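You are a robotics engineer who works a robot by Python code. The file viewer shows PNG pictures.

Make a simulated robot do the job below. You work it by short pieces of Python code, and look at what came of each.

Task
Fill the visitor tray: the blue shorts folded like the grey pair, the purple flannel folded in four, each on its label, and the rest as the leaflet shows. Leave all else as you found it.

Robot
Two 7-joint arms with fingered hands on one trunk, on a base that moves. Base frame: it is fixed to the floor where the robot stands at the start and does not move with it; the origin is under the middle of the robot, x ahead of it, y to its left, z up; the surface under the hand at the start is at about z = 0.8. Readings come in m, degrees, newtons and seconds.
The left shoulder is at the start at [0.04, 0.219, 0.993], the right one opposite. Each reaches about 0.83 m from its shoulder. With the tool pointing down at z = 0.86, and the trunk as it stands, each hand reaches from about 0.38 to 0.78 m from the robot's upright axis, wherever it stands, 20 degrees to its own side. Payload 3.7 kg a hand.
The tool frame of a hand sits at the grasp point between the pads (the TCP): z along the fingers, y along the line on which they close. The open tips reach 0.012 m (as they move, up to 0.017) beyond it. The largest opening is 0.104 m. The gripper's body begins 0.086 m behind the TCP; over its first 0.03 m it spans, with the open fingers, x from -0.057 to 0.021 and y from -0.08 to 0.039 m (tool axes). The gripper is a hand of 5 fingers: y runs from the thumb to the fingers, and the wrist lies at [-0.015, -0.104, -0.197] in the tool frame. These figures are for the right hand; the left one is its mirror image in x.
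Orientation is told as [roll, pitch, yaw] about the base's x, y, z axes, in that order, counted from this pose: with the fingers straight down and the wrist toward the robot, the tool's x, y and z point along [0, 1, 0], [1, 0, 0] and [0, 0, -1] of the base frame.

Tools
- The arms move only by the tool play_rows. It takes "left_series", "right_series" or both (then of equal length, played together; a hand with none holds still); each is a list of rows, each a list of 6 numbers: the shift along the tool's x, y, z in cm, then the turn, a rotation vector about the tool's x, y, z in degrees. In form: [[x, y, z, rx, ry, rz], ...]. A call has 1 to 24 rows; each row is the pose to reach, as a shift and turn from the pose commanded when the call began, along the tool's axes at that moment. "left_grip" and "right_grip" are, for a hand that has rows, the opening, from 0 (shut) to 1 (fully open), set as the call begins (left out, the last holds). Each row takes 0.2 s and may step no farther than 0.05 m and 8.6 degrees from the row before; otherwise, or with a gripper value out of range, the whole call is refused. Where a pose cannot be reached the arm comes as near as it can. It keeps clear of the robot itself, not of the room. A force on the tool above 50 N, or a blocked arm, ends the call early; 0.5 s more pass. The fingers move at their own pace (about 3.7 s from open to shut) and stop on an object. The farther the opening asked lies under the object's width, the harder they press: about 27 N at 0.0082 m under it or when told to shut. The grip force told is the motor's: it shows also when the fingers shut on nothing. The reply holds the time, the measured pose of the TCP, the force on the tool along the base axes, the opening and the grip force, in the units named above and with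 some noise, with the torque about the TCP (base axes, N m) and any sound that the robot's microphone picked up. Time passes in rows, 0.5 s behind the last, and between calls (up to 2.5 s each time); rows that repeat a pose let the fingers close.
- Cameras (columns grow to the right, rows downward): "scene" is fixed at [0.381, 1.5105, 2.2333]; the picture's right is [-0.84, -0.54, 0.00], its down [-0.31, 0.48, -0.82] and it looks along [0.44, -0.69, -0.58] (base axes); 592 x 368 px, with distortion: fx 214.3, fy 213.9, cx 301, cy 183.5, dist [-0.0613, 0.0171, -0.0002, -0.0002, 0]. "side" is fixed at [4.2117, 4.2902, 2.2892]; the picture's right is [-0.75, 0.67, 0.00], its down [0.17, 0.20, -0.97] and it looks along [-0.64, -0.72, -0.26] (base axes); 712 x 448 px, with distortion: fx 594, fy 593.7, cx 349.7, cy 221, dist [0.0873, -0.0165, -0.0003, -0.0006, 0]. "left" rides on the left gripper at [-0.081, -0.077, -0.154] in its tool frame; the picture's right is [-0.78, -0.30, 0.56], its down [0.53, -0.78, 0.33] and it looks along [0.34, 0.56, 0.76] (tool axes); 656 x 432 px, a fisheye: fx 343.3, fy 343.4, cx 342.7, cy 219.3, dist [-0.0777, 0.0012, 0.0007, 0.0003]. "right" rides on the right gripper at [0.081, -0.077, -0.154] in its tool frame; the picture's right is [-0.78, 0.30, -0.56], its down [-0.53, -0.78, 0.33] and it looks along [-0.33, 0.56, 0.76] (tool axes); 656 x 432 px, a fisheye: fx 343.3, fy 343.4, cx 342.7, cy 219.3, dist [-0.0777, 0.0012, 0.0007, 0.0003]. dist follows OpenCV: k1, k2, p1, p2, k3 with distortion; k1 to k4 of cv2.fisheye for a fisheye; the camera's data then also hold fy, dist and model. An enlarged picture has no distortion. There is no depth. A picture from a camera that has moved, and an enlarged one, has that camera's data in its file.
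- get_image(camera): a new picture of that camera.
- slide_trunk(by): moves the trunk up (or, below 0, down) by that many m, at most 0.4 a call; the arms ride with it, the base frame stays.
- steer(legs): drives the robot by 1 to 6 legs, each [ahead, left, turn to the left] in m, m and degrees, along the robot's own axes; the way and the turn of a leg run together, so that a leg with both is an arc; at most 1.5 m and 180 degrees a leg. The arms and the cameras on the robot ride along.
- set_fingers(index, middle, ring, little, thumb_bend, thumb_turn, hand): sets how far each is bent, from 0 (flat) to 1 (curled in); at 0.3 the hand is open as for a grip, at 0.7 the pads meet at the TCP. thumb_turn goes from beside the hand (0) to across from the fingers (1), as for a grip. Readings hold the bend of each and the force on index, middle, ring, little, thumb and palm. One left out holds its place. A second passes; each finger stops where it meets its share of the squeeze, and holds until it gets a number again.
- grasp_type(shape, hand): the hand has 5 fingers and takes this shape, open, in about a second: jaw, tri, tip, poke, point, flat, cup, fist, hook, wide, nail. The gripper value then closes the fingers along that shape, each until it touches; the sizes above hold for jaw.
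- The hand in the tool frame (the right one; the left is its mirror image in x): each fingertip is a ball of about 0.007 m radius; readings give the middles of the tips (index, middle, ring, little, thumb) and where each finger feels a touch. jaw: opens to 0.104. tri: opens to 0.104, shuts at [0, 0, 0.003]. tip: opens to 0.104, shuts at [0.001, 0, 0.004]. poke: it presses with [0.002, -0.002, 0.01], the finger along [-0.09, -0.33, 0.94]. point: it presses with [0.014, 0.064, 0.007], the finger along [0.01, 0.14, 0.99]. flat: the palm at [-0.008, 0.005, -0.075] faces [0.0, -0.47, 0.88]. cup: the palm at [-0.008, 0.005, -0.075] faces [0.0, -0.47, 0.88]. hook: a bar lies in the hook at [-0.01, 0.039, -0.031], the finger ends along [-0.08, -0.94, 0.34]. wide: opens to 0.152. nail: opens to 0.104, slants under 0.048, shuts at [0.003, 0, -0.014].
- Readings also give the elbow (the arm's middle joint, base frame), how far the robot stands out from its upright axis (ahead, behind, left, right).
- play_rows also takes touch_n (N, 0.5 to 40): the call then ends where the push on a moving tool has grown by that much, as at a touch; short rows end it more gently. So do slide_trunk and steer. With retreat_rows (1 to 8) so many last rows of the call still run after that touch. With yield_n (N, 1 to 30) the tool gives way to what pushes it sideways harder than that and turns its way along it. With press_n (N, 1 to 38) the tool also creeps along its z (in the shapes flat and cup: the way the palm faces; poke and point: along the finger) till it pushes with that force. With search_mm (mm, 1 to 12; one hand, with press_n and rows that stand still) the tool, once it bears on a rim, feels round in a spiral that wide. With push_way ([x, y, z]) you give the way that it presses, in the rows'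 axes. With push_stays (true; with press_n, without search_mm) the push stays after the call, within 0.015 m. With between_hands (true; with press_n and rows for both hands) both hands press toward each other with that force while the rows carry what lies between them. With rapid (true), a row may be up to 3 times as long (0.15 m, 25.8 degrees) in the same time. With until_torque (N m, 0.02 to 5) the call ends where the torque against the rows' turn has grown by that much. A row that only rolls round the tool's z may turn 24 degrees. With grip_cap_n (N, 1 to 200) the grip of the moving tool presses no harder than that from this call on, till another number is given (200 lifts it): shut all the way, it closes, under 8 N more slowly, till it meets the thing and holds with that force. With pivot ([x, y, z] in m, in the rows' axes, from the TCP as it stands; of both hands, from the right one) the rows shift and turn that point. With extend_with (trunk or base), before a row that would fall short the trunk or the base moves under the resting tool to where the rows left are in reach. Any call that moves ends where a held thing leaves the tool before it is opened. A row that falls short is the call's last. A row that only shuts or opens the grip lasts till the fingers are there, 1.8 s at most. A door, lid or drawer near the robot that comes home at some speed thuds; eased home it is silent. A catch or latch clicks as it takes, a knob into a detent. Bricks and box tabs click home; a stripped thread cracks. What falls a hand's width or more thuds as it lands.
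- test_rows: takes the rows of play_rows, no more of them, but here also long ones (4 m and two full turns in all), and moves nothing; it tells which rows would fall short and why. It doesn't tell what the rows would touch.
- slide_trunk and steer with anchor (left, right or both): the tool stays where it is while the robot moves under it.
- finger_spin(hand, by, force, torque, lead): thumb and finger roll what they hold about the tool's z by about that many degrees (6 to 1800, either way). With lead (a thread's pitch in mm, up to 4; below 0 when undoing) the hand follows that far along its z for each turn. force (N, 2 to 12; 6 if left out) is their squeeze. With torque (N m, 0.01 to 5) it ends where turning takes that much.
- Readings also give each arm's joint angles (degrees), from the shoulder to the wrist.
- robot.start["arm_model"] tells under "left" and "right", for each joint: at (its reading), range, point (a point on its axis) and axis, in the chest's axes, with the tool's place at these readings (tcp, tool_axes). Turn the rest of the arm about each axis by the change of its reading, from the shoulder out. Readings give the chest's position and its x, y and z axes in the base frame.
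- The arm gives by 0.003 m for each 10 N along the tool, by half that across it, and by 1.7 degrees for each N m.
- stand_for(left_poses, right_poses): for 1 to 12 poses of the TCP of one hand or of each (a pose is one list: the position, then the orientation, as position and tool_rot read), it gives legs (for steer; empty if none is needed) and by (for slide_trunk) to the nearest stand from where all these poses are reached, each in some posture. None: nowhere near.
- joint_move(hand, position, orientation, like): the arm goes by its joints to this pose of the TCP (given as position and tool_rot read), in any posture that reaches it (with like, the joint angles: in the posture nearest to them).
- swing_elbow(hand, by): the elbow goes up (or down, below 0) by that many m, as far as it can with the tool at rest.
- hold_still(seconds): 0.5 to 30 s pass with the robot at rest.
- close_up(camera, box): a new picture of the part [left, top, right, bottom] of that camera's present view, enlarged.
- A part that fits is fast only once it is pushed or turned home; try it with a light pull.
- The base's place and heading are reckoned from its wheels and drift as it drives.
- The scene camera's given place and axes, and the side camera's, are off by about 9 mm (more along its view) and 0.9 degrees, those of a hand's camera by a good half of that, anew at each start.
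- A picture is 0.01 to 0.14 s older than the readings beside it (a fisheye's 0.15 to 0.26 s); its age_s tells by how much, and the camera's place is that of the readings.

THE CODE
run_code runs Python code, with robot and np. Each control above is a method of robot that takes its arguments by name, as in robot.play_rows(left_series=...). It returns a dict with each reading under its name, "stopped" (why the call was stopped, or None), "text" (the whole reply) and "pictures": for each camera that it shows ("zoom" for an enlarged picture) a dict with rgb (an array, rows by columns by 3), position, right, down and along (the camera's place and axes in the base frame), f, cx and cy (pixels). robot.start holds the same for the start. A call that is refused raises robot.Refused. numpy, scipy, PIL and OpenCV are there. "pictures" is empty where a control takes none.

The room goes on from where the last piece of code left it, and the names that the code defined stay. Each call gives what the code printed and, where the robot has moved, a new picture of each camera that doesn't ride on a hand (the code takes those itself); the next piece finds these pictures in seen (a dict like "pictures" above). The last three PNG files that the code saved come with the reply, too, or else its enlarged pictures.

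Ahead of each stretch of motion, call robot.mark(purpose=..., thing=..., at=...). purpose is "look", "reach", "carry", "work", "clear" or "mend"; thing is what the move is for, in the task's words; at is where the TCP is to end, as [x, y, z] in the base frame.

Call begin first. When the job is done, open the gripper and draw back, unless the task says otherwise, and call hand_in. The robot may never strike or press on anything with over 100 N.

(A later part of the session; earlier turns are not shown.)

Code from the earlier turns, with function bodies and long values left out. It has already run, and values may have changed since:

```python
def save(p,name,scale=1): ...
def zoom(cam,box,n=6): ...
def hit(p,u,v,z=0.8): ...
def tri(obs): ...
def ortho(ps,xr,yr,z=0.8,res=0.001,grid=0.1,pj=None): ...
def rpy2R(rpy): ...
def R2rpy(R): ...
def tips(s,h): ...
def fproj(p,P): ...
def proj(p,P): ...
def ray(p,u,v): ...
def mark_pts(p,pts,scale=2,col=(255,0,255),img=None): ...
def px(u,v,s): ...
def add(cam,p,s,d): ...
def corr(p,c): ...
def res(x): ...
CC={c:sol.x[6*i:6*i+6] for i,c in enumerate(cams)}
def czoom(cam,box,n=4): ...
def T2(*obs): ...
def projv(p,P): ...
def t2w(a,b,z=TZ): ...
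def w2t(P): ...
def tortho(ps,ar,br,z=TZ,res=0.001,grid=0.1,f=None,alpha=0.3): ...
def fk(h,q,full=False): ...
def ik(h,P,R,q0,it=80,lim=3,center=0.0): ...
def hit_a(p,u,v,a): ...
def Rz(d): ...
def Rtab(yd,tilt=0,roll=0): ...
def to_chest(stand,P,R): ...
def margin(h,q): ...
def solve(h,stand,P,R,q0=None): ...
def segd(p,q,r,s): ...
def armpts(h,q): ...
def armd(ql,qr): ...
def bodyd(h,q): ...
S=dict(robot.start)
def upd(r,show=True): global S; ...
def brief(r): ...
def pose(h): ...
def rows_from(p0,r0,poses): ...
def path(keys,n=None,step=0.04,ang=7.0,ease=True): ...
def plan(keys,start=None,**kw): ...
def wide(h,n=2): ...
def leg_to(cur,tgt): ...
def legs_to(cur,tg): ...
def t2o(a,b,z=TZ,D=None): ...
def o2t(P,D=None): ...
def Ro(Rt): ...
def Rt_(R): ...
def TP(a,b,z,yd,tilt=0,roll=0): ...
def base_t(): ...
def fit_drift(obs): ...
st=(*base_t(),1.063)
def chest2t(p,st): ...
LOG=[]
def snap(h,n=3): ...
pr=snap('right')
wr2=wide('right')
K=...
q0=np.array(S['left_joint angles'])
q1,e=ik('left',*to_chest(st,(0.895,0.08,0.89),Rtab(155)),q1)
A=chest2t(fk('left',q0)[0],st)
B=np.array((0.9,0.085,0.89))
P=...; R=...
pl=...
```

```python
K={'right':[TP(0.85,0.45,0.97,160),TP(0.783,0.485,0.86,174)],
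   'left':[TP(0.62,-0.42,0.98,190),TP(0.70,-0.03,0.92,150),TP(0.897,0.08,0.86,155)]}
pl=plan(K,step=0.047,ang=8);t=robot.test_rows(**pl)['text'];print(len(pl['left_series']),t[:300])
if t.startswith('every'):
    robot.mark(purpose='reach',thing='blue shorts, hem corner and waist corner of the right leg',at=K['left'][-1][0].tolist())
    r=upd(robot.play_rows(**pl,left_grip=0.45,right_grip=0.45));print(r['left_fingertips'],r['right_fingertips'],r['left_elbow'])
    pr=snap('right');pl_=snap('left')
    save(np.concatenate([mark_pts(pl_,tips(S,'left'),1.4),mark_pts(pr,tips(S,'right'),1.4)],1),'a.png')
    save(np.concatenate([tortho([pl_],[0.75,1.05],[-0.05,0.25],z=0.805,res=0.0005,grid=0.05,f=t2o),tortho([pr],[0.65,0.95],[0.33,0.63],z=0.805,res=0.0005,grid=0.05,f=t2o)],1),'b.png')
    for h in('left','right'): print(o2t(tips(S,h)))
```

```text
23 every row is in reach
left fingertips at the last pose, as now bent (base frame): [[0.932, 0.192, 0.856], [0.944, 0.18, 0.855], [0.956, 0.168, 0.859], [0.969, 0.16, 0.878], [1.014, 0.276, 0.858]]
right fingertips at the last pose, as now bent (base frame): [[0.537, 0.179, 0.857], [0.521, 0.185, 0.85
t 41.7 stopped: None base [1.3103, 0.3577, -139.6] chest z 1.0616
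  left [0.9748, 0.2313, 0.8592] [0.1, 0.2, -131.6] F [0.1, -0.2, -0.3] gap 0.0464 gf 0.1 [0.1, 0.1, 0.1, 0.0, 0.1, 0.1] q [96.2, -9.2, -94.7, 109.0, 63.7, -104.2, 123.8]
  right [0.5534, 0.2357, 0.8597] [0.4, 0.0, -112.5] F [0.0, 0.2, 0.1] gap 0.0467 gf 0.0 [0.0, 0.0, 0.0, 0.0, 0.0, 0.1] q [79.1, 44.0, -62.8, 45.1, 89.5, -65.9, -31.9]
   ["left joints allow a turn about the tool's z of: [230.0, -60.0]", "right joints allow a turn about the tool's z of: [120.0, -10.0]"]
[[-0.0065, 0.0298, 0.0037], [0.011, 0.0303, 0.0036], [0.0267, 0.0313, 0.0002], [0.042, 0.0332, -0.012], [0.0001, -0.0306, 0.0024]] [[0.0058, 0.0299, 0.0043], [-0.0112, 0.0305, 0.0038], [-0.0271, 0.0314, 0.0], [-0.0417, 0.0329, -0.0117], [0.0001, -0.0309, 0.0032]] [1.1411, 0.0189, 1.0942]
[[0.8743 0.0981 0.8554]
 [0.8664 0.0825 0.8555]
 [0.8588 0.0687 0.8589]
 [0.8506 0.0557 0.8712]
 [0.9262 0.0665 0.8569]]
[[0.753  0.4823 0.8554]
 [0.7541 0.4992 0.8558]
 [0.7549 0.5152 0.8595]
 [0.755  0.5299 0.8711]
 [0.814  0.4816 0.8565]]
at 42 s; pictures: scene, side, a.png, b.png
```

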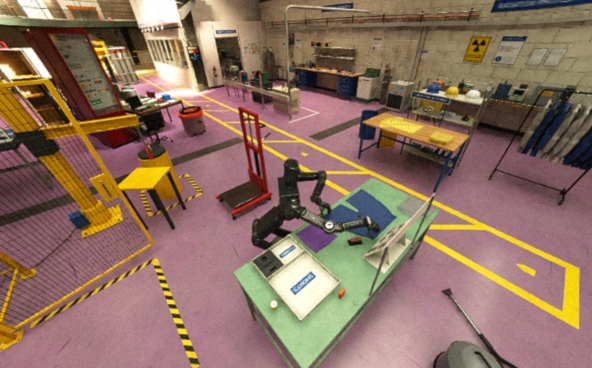

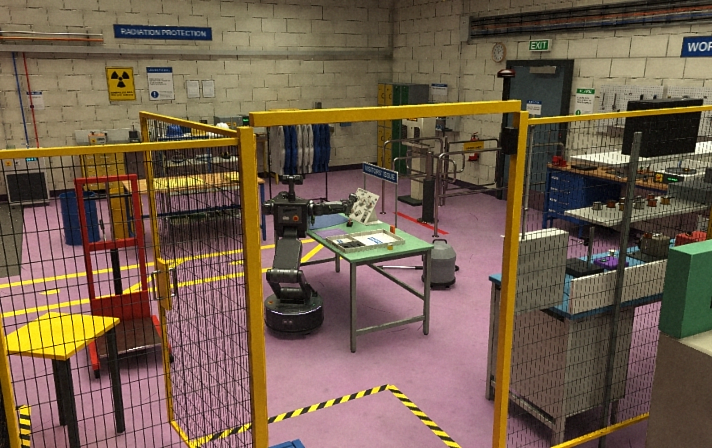

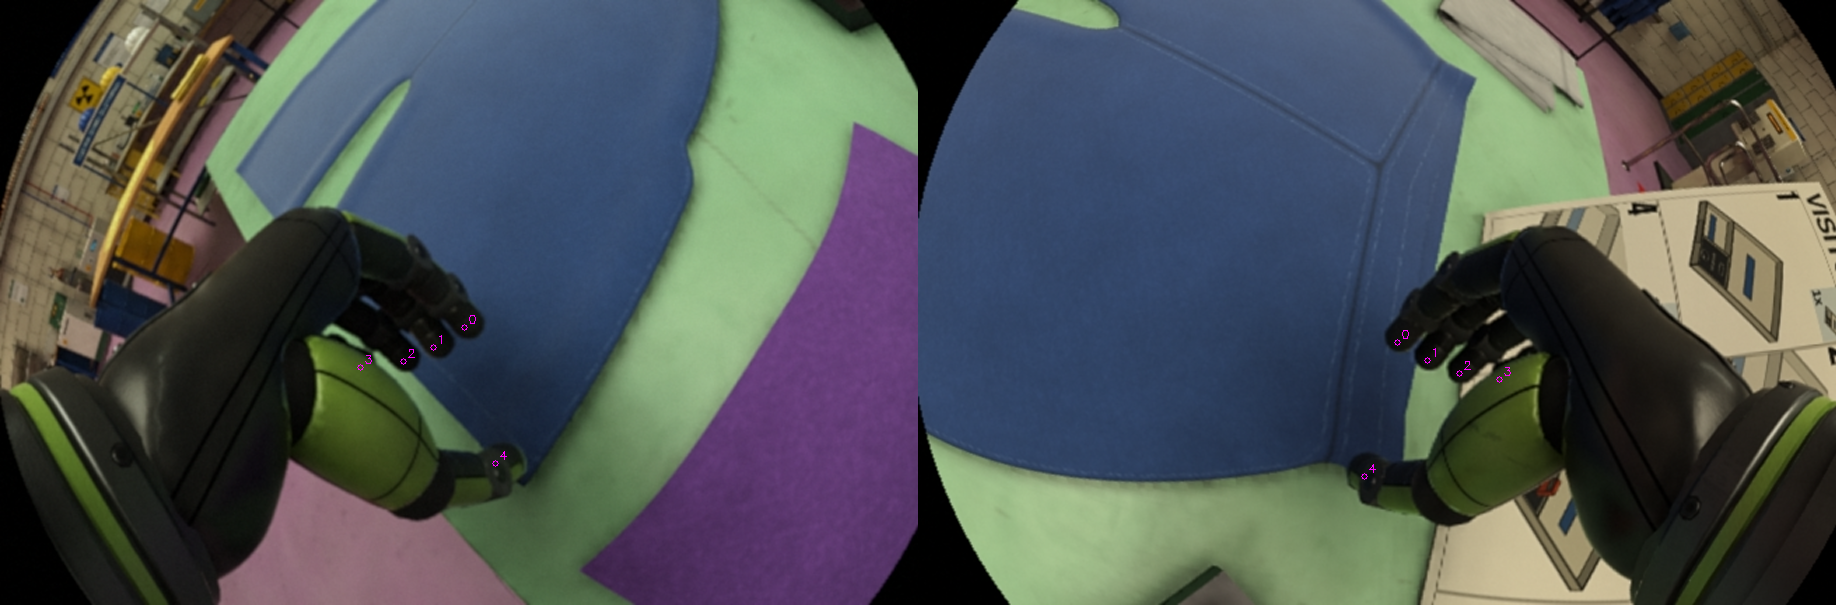

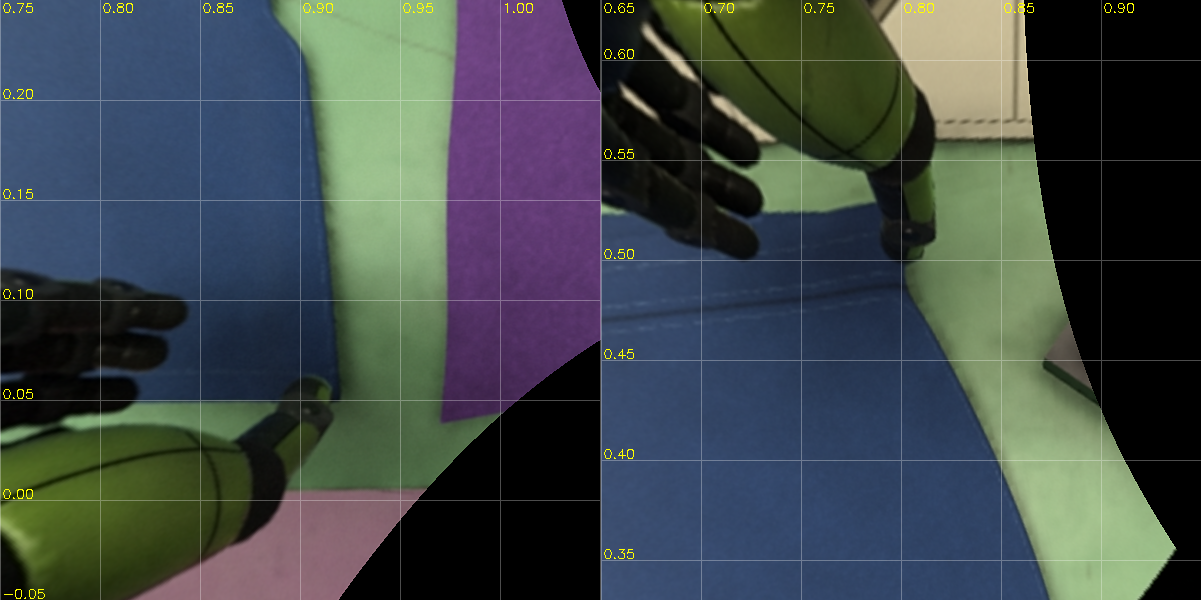

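```python
K={'right':[TP(0.785,0.494,0.817,176)],'left':[TP(0.902,0.086,0.817,157)]}
pl=plan(K,step=0.025);t=robot.test_rows(**pl)['text'];print(len(pl['left_series']),t[:300])
Z=[0.]*6
if t.startswith('every'):
    robot.mark(purpose='reach',thing='blue shorts, hem corner and waist corner of the right leg',at=t2o(0.902,0.086,0.808).tolist())
    r=upd(robot.play_rows(**pl))
    r=upd(robot.play_rows(left_series=[Z]*4,right_series=[Z]*4,press_n=5))
    for h in('left','right'): print(o2t(tips(S,h)))
    pr=snap('right');pl_=snap('left')
    save(np.concatenate([pl_['rgb'],pr['rgb']],1),'a.png',1.4)
```

```text
4 every row is in reach
left fingertips at the last pose, as now bent (base frame): [[0.945, 0.217, 0.813], [0.959, 0.207, 0.813], [0.97, 0.196, 0.817], [0.981, 0.185, 0.829], [0.989, 0.261, 0.814]]
right fingertips at the last pose, as now bent (base frame): [[0.54, 0.209, 0.813], [0.524, 0.214, 0.81
t 43.0 stopped: None base [1.3103, 0.3577, -139.6] chest z 1.0641
  left [0.9689, 0.2365, 0.8175] [-0.2, 0.0, -129.6] F [0.2, -0.2, -0.2] gap 0.0464 gf 0.1 [0.0, 0.1, 0.0, 0.1, 0.0, 0.0] q [87.0, -11.0, -97.2, 106.0, 55.2, -106.5, 124.5]
  right [0.5451, 0.2398, 0.8169] [-0.1, 0.0, -110.5] F [0.4, -0.5, 0.3] gap 0.0467 gf 0.0 [0.1, 0.0, 0.0, 0.0, 0.1, 0.0] q [75.3, 41.4, -61.2, 38.2, 91.3, -63.0, -40.7]
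   ["left joints allow a turn about the tool's z of: [230.0, -50.0]", "right joints allow a turn about the tool's z of: [110.0, -10.0]"]
t 44.4 stopped: None base [1.3103, 0.3577, -139.6] chest z 1.0641
  left [0.9687, 0.2364, 0.8143] [-0.3, -0.3, -129.6] F [0.5, -0.5, 4.4] gap 0.0467 gf 0.0 [0.0, 0.0, 0.0, 0.0, 0.1, 0.0] q [86.7, -11.1, -97.8, 105.8, 54.4, -106.2, 124.6]
  right [0.5449, 0.2393, 0.8118] [-0.2, -0.3, -110.5] F [-0.1, 0.4, 3.8] gap 0.047 gf 0.2 [0.1, 0.0, 0.1, 0.1, 0.0, 0.0] q [74.6, 41.1, -60.9, 37.8, 91.4, -62.2, -41.3]
   ["left joints allow a turn about the tool's z of: [230.0, -50.0]", "right joints allow a turn about the tool's z of: [110.0, -10.0]"]
[[0.8768 0.1046 0.8108]
 [0.8695 0.0887 0.8108]
 [0.8624 0.0746 0.8141]
 [0.8547 0.0612 0.8263]
 [0.9298 0.0748 0.8117]]
[[0.7541 0.4904 0.8076]
 [0.7551 0.5067 0.8076]
 [0.7549 0.5233 0.8121]
 [0.7545 0.538  0.8238]
 [0.8151 0.4918 0.8084]]
at 44 s; pictures: scene, side, a.png
```

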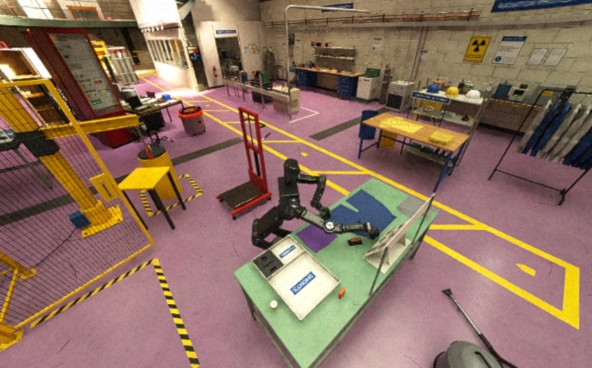

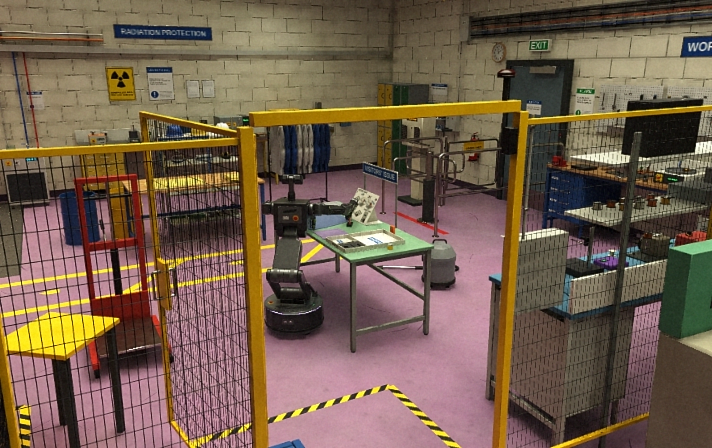

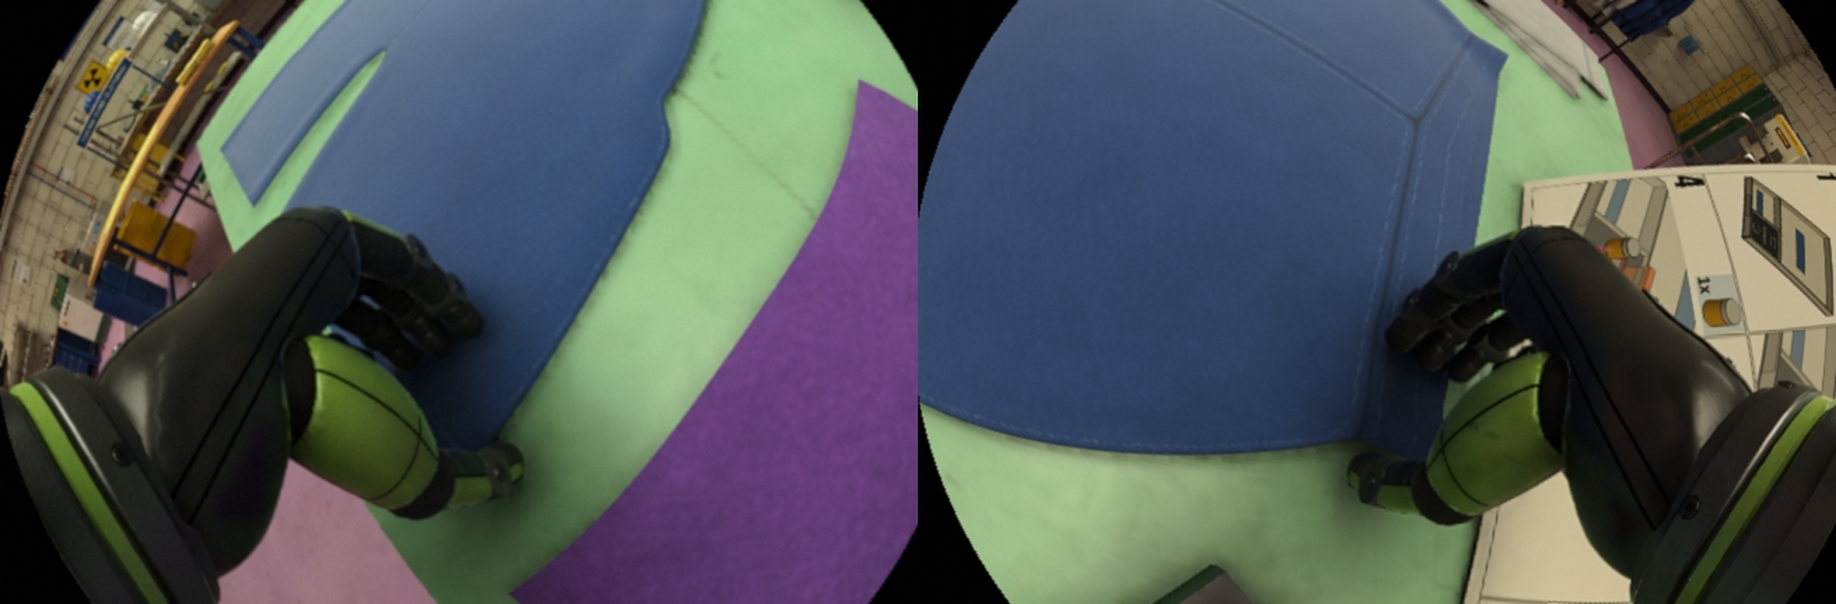

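```python
robot.mark(purpose='work',thing='blue shorts: pinch the side seam',at=S['left_position'])
r=upd(robot.play_rows(left_series=[Z]*2,right_series=[Z]*2,press_n=5,left_grip=0,right_grip=0))
print(r['left_fingertips'],r['right_fingertips'])
def both(name='a.png',s=1.4):
    global pr,pl_
    pr=snap('right');pl_=snap('left');save(np.concatenate([pl_['rgb'],pr['rgb']],1),name,s)
both()
```

```text
t 47.6 stopped: None base [1.3103, 0.3577, -139.6] chest z 1.0641
  left [0.9682, 0.2367, 0.8148] [-0.3, -0.2, -129.6] F [-1.9, 0.0, 4.5] gap 0.0 gf 27.4 [0.1, 0.0, 0.0, 0.1, 0.1, 0.0] q [86.7, -11.0, -97.6, 105.7, 54.6, -106.2, 124.5]
  right [0.5447, 0.2381, 0.8126] [-0.1, -0.3, -110.5] F [1.2, -0.2, 4.9] gap 0.0062 gf 26.7 [0.0, 0.1, 0.1, 0.0, 0.1, 0.0] q [74.9, 40.7, -60.8, 37.2, 91.4, -62.5, -41.6]
   ["left joints allow a turn about the tool's z of: [230.0, -50.0]", "right joints allow a turn about the tool's z of: [110.0, -10.0]"]
[[-0.006, -0.0021, 0.0031], [0.0122, 0.0062, 0.0035], [0.0289, -0.001, 0.0011], [0.0419, 0.0006, -0.0113], [0.003, 0.0052, 0.001]] [[0.0078, 0.013, 0.0046], [-0.0108, 0.0153, 0.0018], [-0.0282, 0.0122, -0.0001], [-0.0421, 0.0138, -0.0113], [0.0007, 0.0002, 0.0007]]
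at 51 s; pictures: scene, side, a.png
```

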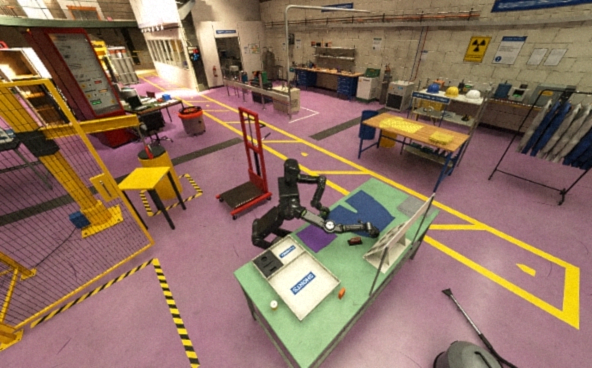

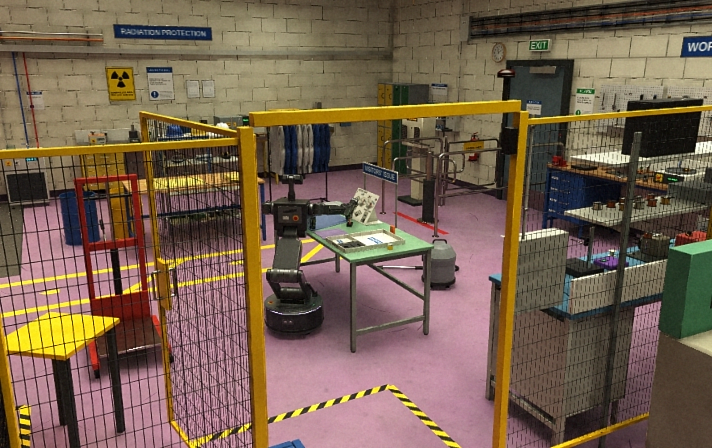

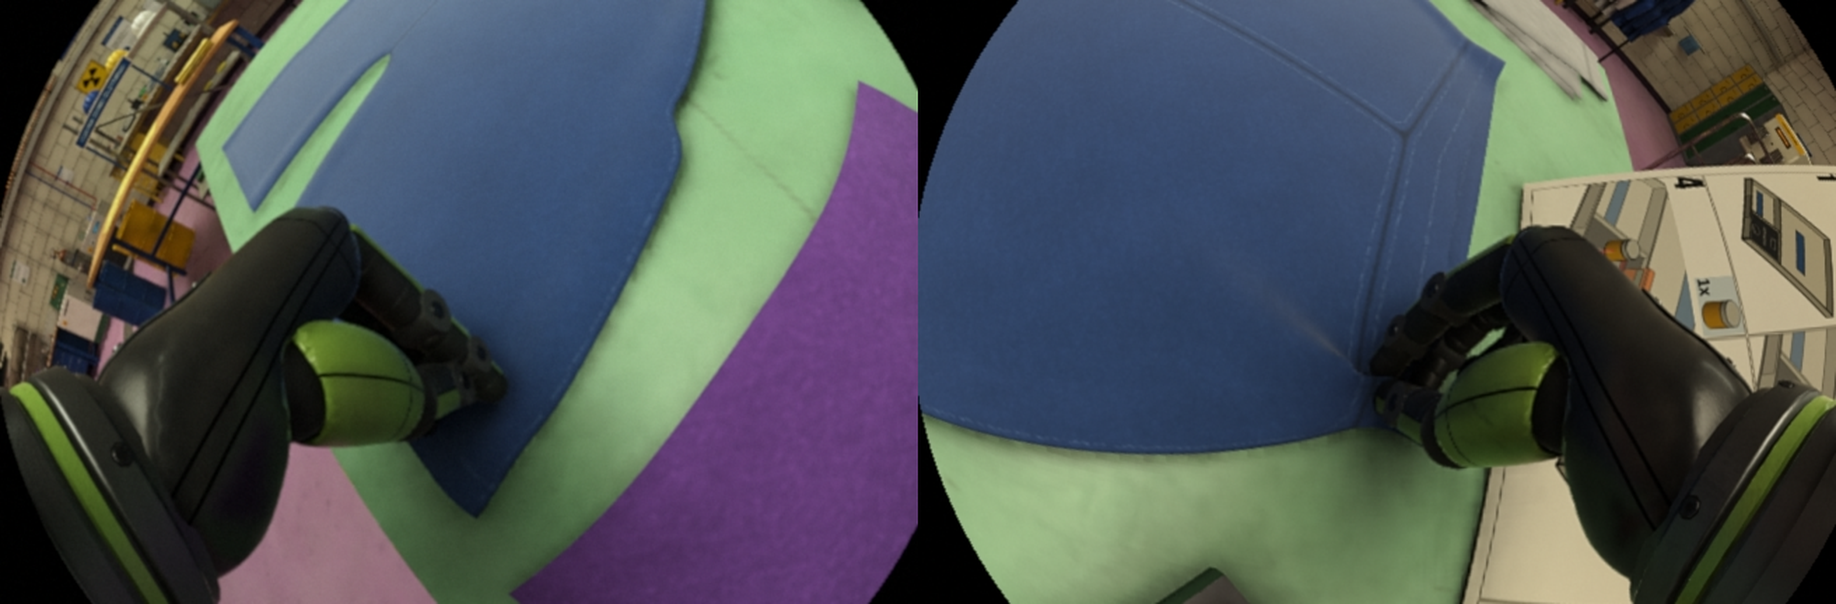

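```python
a=czoom('left',[290,215,430,375],3);b=czoom('right',[270,210,410,350],3)
save(np.concatenate([a['rgb'],b['rgb']],1),'a.png',1.3)
save(czoom('side',[295,195,350,235],4),'b.png',2)
print(r['text'])
```

```text
time: 47.6
left_position: [0.9682, 0.2367, 0.8148]
left_tool_rot: [-0.3, -0.2, -129.6]
left_wrist_force: [-1.9, 0.0, 4.5]
left_mean force: [-1.73, -0.19, 3.75]
left_torque: [-0.01, 0.01, -0.05]
left_finger_gap: 0.0
left_gripper_force: 27.4
left_shape: jaw
left_bend: [0.72, 0.7, 0.72, 0.72, 0.7, 1.0]
left_finger forces: [0.1, 0.0, 0.0, 0.1, 0.1, 0.0]
left_fingertips: [[-0.006, -0.0021, 0.0031], [0.0122, 0.0062, 0.0035], [0.0289, -0.001, 0.0011], [0.0419, 0.0006, -0.0113], [0.003, 0.0052, 0.001]]
left_joint angles: [86.7, -11.0, -97.6, 105.7, 54.6, -106.2, 124.5]
left_elbow: [1.136, 0.027, 1.0443]
right_position: [0.5447, 0.2381, 0.8126]
right_tool_rot: [-0.1, -0.3, -110.5]
right_wrist_force: [1.2, -0.2, 4.9]
right_mean force: [1.21, -0.56, 4.8]
right_torque: [-0.02, 0.07, -0.07]
right_finger_gap: 0.0062
right_gripper_force: 26.7
right_shape: jaw
right_bend: [0.65, 0.66, 0.67, 0.67, 0.7, 1.0]
right_finger forces: [0.0, 0.1, 0.1, 0.0, 0.1, 0.0]
right_fingertips: [[0.0078, 0.013, 0.0046], [-0.0108, 0.0153, 0.0018], [-0.0282, 0.0122, -0.0001], [-0.0421, 0.0138, -0.0113], [0.0007, 0.0002, 0.0007]]
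right_joint angles: [74.9, 40.7, -60.8, 37.2, 91.4, -62.5, -41.6]
right_elbow: [0.825, 0.4879, 1.0078]
left joints allow a turn about the tool's z of: [230.0, -50.0]
right joints allow a turn about the tool's z of: [110.0, -10.0]
trunk travel left (down, up): [-0.301, 0.17]
robot x, y, heading: [1.3103, 0.3577, -139.6]
stands out: [0.72, 0.4, 0.28, 0.52]
chest position: [1.3072, 0.3591, 1.0641]
chest axes: [[-0.7614, -0.6482, -0.0014], [0.6482, -0.7614, 0.002], [-0.0024, 0.0007, 1.0]]
at 59 s; pictures: a.png, b.png
```

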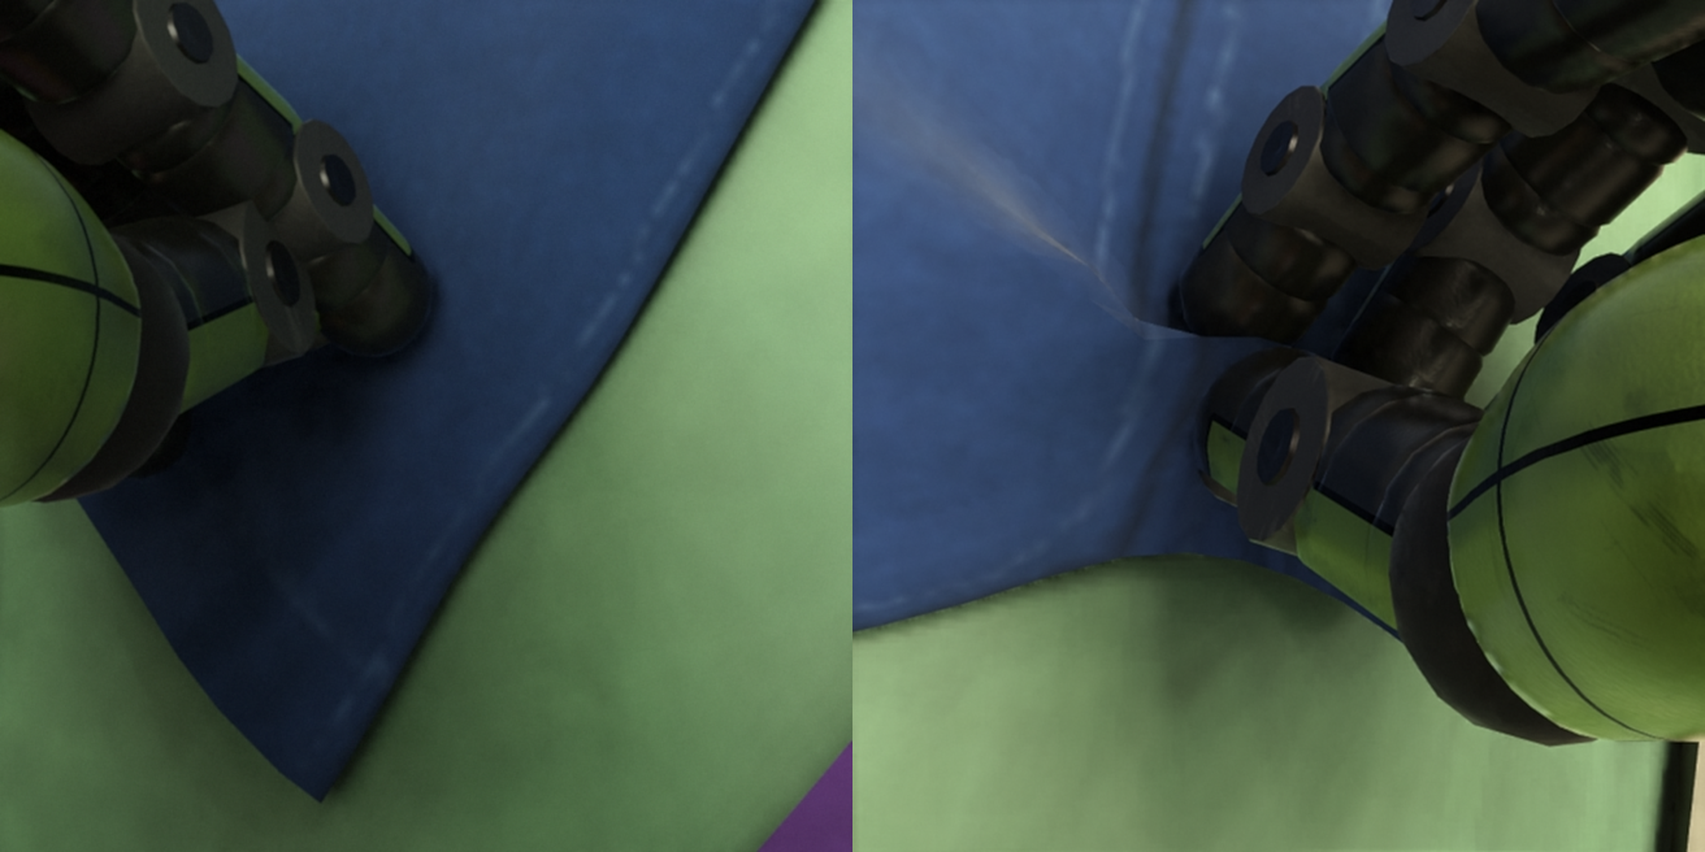

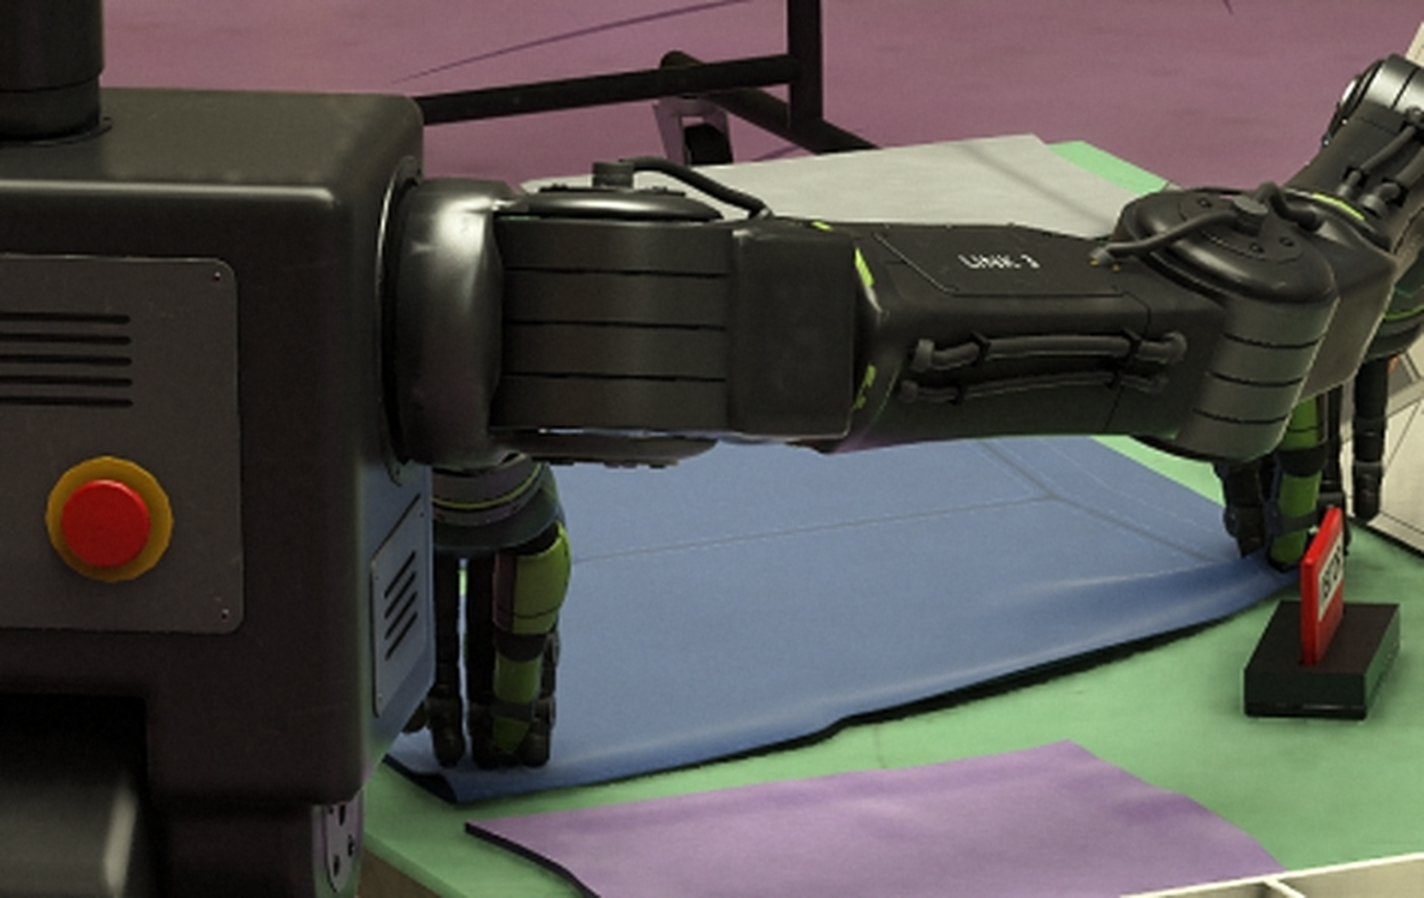

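```python
save(np.concatenate([tortho([pl_],[0.75,1.05],[-0.05,0.25],z=0.807,res=0.0005,grid=0.05,f=t2o),tortho([pr],[0.65,0.95],[0.33,0.63],z=0.807,res=0.0005,grid=0.05,f=t2o)],1),'b.png')
for h in('left','right'): print(o2t(tips(S,h)))
```

```text
[[0.9061 0.0921 0.8117]
 [0.8913 0.0787 0.8113]
 [0.8914 0.0605 0.8135]
 [0.8848 0.0491 0.8259]
 [0.8959 0.0867 0.8138]]
[[0.7696 0.4871 0.8081]
 [0.7686 0.5058 0.8109]
 [0.773  0.5229 0.8128]
 [0.7724 0.5369 0.824 ]
 [0.7829 0.4933 0.8119]]
at 59 s; pictures: b.png
```

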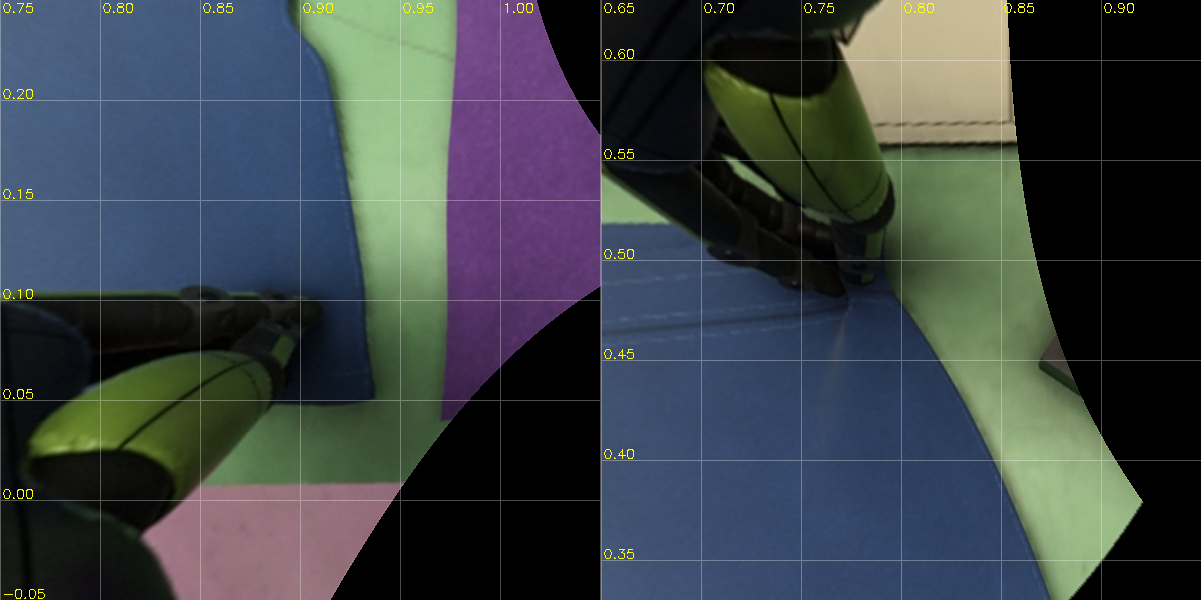

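```python
robot.mark(purpose='mend',thing='blue shorts: grip the hem corner anew',at=t2o(0.912,0.088,0.812).tolist())
p0,r0_=pose('left')
ps=[TP(0.903,0.086,0.824,157,1),TP(0.905,0.086,0.831,157,2),TP(0.907,0.087,0.833,157,3),TP(0.909,0.087,0.833,157,4),TP(0.911,0.088,0.832,157,5),TP(0.912,0.088,0.830,157,6),TP(0.912,0.088,0.827,157,6),TP(0.912,0.088,0.823,157,6),TP(0.912,0.088,0.819,157,6)]
rows=rows_from(p0,r0_,ps);print(robot.test_rows(left_series=rows)['text'][:200])
r=upd(robot.play_rows(left_series=rows,left_grip=0.55))
r=upd(robot.play_rows(left_series=[Z]*5,press_n=8))
print(o2t(tips(S,'left')),r['left_fingertips'])
a=czoom('left',[290,215,450,385],3);save(a,'a.png',1.3)
```

```text
every row is in reach
left fingertips at the last pose, as now bent (base frame): [[0.968, 0.252, 0.814], [0.977, 0.234, 0.814], [0.994, 0.23, 0.816], [1.004, 0.22, 0.829], [0.971, 0.241, 0.817]]
t 62.3 stopped: None base [1.3103, 0.3577, -139.6] chest z 1.0639
  left [0.9714, 0.247, 0.817] [0.4, -5.7, -129.2] F [-0.2, -0.2, 0.0] gap 0.0567 gf 0.1 [0.0, 0.1, 0.0, 0.0, 0.0, 0.1] q [84.5, -15.1, -98.3, 105.6, 49.9, -112.9, 126.3]
  right [0.5445, 0.2381, 0.8126] [-0.1, -0.3, -110.5] F [0.6, -0.5, 4.5] gap 0.0062 gf 26.8 [0.1, 0.0, 0.0, 0.0, 0.1, 0.1] q [74.9, 40.8, -60.8, 37.2, 91.4, -62.5, -41.5]
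   ["left joints allow a turn about the tool's z of: [220.0, -30.0]"]
t 63.6 stopped: None base [1.3103, 0.3577, -139.6] chest z 1.0638
  left [0.9711, 0.247, 0.8159] [0.3, -5.2, -129.2] F [0.8, 0.5, 6.3] gap 0.057 gf 0.0 [0.0, 0.0, 0.1, 0.0, 6.4, 0.1] q [84.3, -14.8, -98.2, 105.5, 49.9, -112.4, 126.1]
  right [0.545, 0.2383, 0.8127] [-0.1, -0.3, -110.5] F [0.1, -0.8, 4.1] gap 0.0062 gf 26.6 [0.0, 0.0, 0.0, 0.0, 0.1, 0.1] q [74.9, 40.8, -60.8, 37.3, 91.4, -62.4, -41.5]
   ["left joints allow a turn about the tool's z of: [100.0, -30.0]"]
[[0.8824 0.1064 0.8148]
 [0.8746 0.0911 0.8156]
 [0.8686 0.0762 0.8196]
 [0.8622 0.063  0.8315]
 [0.9456 0.0736 0.8097]] [[-0.0058, 0.0348, 0.0042], [0.0114, 0.0362, 0.0037], [0.0274, 0.0363, -0.0003], [0.0422, 0.0382, -0.012], [0.0001, -0.0363, 0.0029]]
at 64 s; pictures: scene, side, a.png
```

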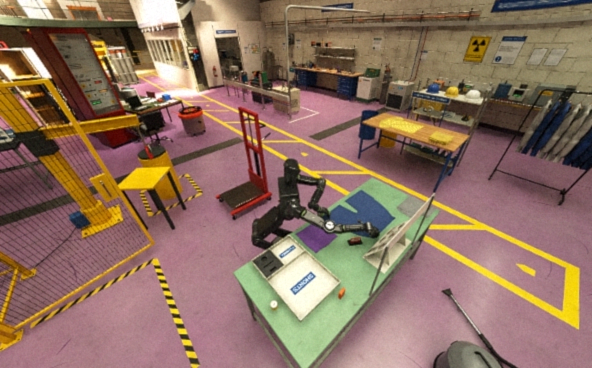

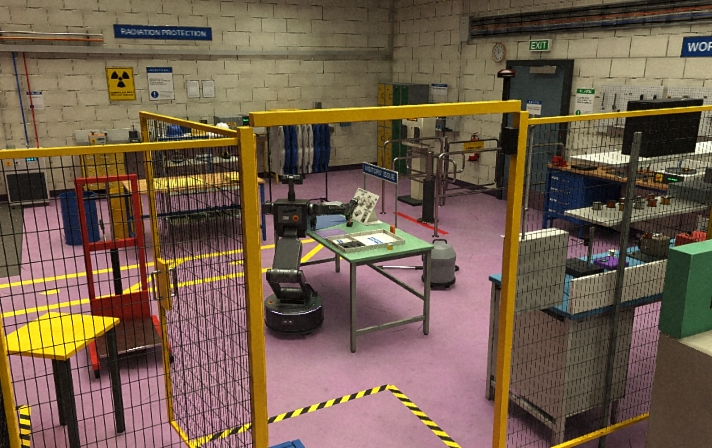

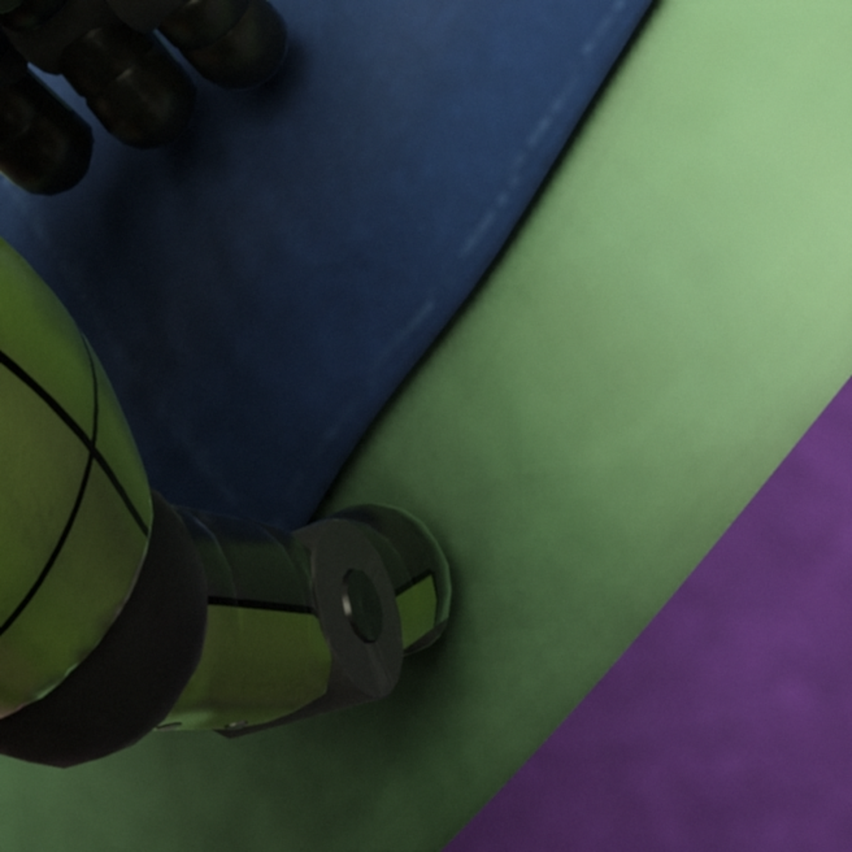

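```python
r=upd(robot.play_rows(left_series=[[0,0,0.05,1.2,0,0],[0,0,0.12,2.5,0,0],[0,0,0.2,3.7,0,0],[0,0,0.2,3.7,0,0],[0,0,0.2,3.7,0,0]],press_n=13))
print(o2t(tips(S,'left')),r['left_fingertips'])
```

```text
t 65.1 stopped: None base [1.3103, 0.3577, -139.6] chest z 1.0638
  left [0.9707, 0.2466, 0.8134] [-0.1, -1.6, -129.4] F [1.3, -0.4, 14.1] gap 0.0578 gf 0.0 [0.0, 0.0, 0.0, 0.0, 12.1, 0.0] q [83.4, -13.0, -96.5, 105.1, 51.2, -110.3, 124.1]
  right [0.5452, 0.2384, 0.8128] [-0.2, -0.3, -110.5] F [0.2, -1.1, 3.9] gap 0.0062 gf 27.4 [0.1, 0.1, 0.1, 0.0, 0.0, 0.0] q [74.8, 40.8, -60.8, 37.1, 91.4, -62.4, -41.6]
   ["left joints allow a turn about the tool's z of: [220.0, -30.0]"]
[[0.8821 0.1068 0.8102]
 [0.8742 0.0915 0.8107]
 [0.8679 0.0767 0.8147]
 [0.8607 0.0637 0.8264]
 [0.9453 0.0736 0.8095]] [[-0.0058, 0.0348, 0.0042], [0.0114, 0.0362, 0.0037], [0.0274, 0.0363, -0.0003], [0.0422, 0.0382, -0.012], [0.0001, -0.0363, 0.0029]]
at 65 s; pictures: scene, side
```

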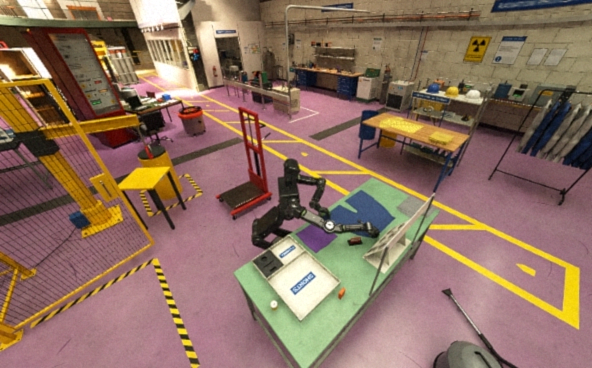

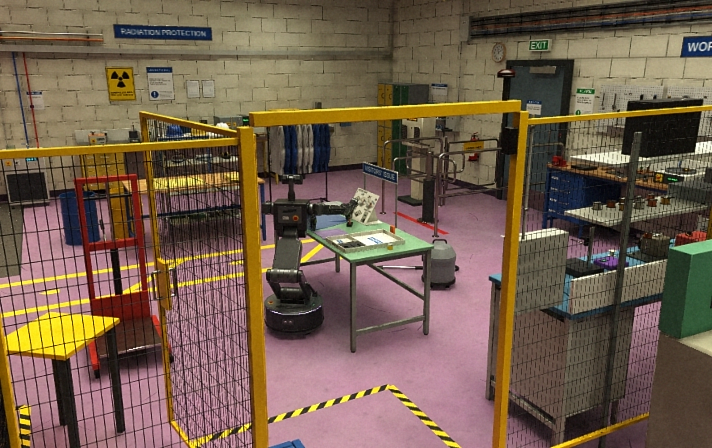

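```python
r=upd(robot.play_rows(left_series=[Z],press_n=13,left_grip=0))
print(o2t(tips(S,'left')),r['left_fingertips'])
a=czoom('left',[290,215,450,385],3);save(a,'a.png',1.3)
save(czoom('side',[295,195,350,235],3),'b.png',1.5)
```

```text
t 67.4 stopped: None base [1.3103, 0.3577, -139.6] chest z 1.0638
  left [0.9692, 0.2456, 0.8114] [-0.1, -2.4, -129.3] F [-3.2, -0.5, 8.8] gap 0.0151 gf 27.4 [0.0, 0.1, 0.0, 0.0, 0.0, 0.0] q [83.3, -13.2, -97.1, 105.1, 50.5, -110.4, 124.5]
  right [0.5454, 0.2385, 0.8129] [-0.1, -0.3, -110.5] F [1.4, -0.4, 4.4] gap 0.0062 gf 26.7 [0.0, 0.1, 0.1, 0.0, 0.0, 0.1] q [74.9, 40.8, -60.8, 37.4, 91.4, -62.6, -41.4]
   ["left joints allow a turn about the tool's z of: [220.0, -30.0]"]
[[0.908  0.0942 0.8101]
 [0.9007 0.0817 0.811 ]
 [0.8919 0.0671 0.812 ]
 [0.8863 0.0524 0.8234]
 [0.9207 0.0859 0.812 ]] [[-0.0038, 0.0044, 0.0015], [0.0106, 0.0063, 0.0006], [0.0274, 0.0088, -0.0003], [0.0431, 0.0087, -0.0117], [-0.0011, -0.0104, -0.001]]
at 68 s; pictures: scene, side, a.png, b.png
```

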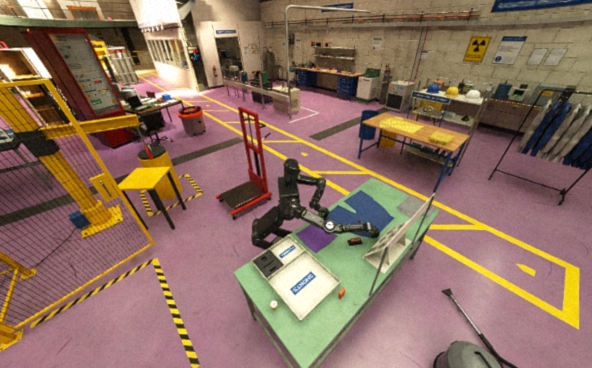

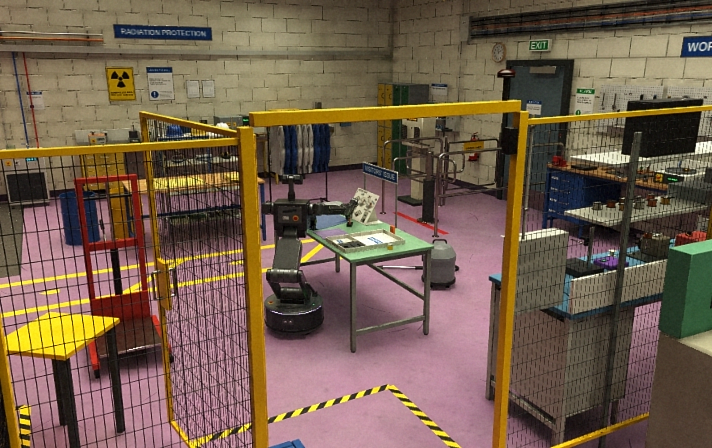

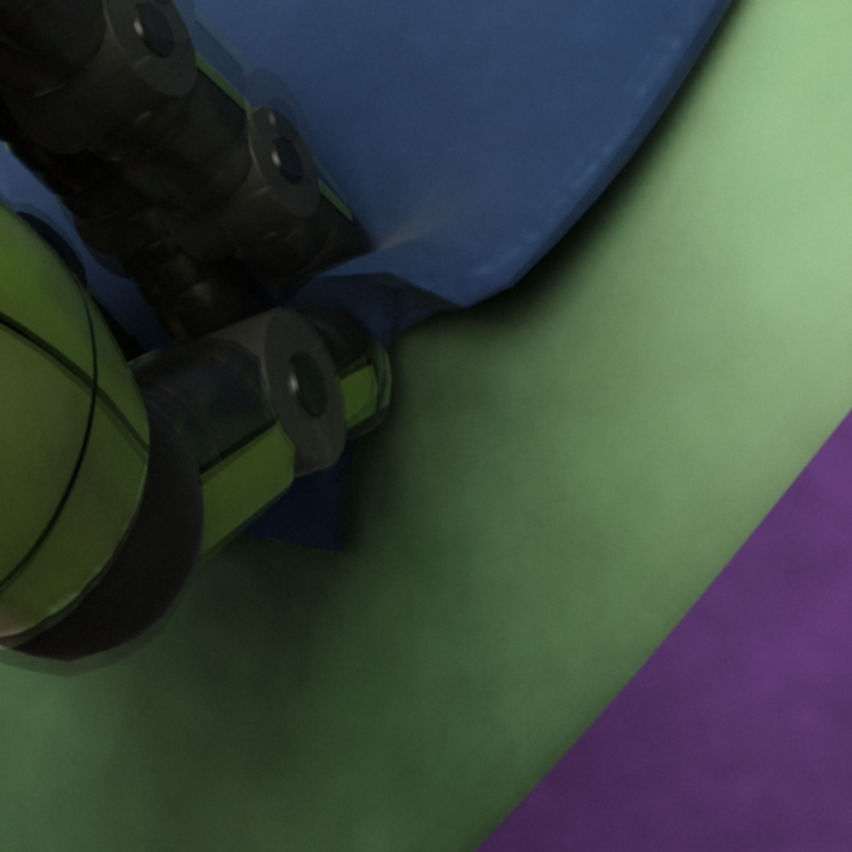

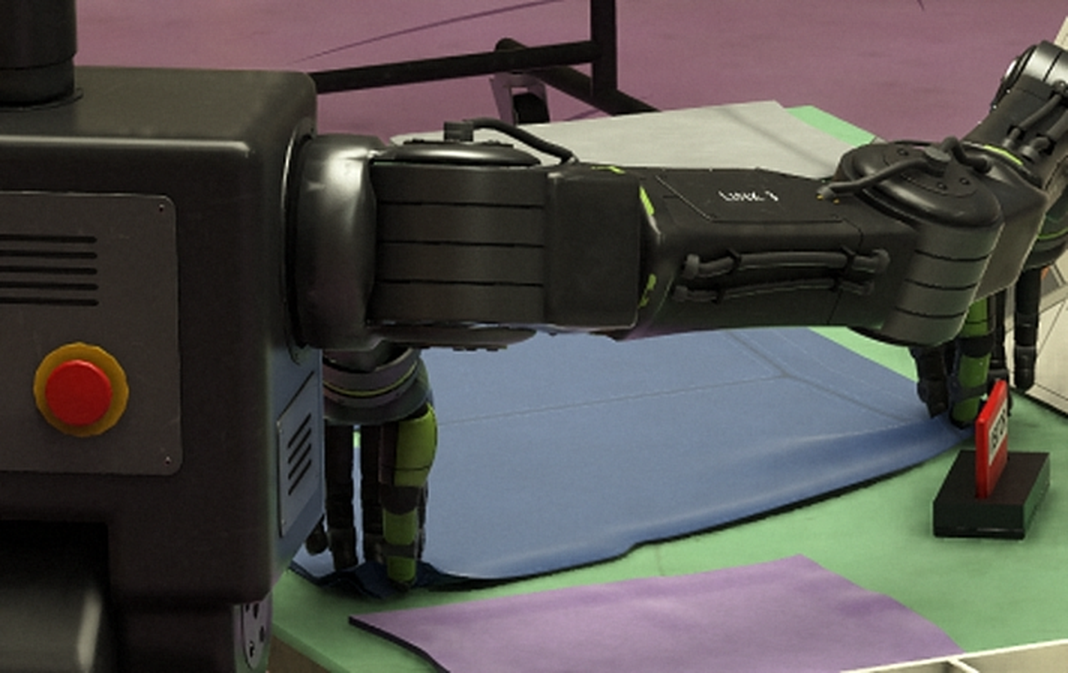

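```python
K={'right':[TP(0.775,0.490,0.845,174,1),TP(0.748,0.482,0.892,170,3)],
   'left':[TP(0.895,0.088,0.90,157,0),TP(0.84,0.092,0.985,160,0),TP(0.785,0.095,1.025,163,0)]}
pl=plan(K,step=0.022);t=robot.test_rows(**pl)['text'];print(len(pl['left_series']),t[:300])
if t.startswith('every'):
    robot.mark(purpose='work',thing='blue shorts: fold the right leg over the left',at=K['left'][-1][0].tolist())
    r=upd(robot.play_rows(**pl))
    both()
    save(czoom('side',[275,170,365,235],3),'b.png',2)
    save(czoom('scene',[280,170,420,270],3),'c.png',2)
```

```text
14 every row is in reach
left fingertips at the last pose, as now bent (base frame): [[0.923, 0.13, 1.018], [0.938, 0.122, 1.018], [0.952, 0.112, 1.021], [0.963, 0.102, 1.033], [0.934, 0.139, 1.019]]
right fingertips at the last pose, as now bent (base frame): [[0.547, 0.185, 0.885], [0.529, 0.193, 0.8
t 71.8 stopped: None base [1.3103, 0.3577, -139.6] chest z 1.0633
  left [0.9274, 0.1271, 1.0212] [0.4, 0.5, -123.4] F [-0.3, -0.2, -0.9] gap 0.0 gf 27.2 [0.0, 0.0, 0.1, 0.0, 0.1, 0.0] q [117.4, 1.6, -89.4, 92.2, 82.0, -100.5, 103.5]
  right [0.5458, 0.2018, 0.8886] [-0.1, -2.8, -116.4] F [-0.1, 0.2, -0.1] gap 0.0059 gf 26.4 [0.1, 0.1, 0.0, 0.0, 0.0, 0.1] q [81.9, 40.2, -62.2, 43.0, 85.5, -63.9, -26.3]
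   ["left joints allow a turn about the tool's z of: [170.0, -60.0]", "right joints allow a turn about the tool's z of: [100.0, -10.0]"]
at 72 s; pictures: scene, side, a.png, b.png, c.png
```

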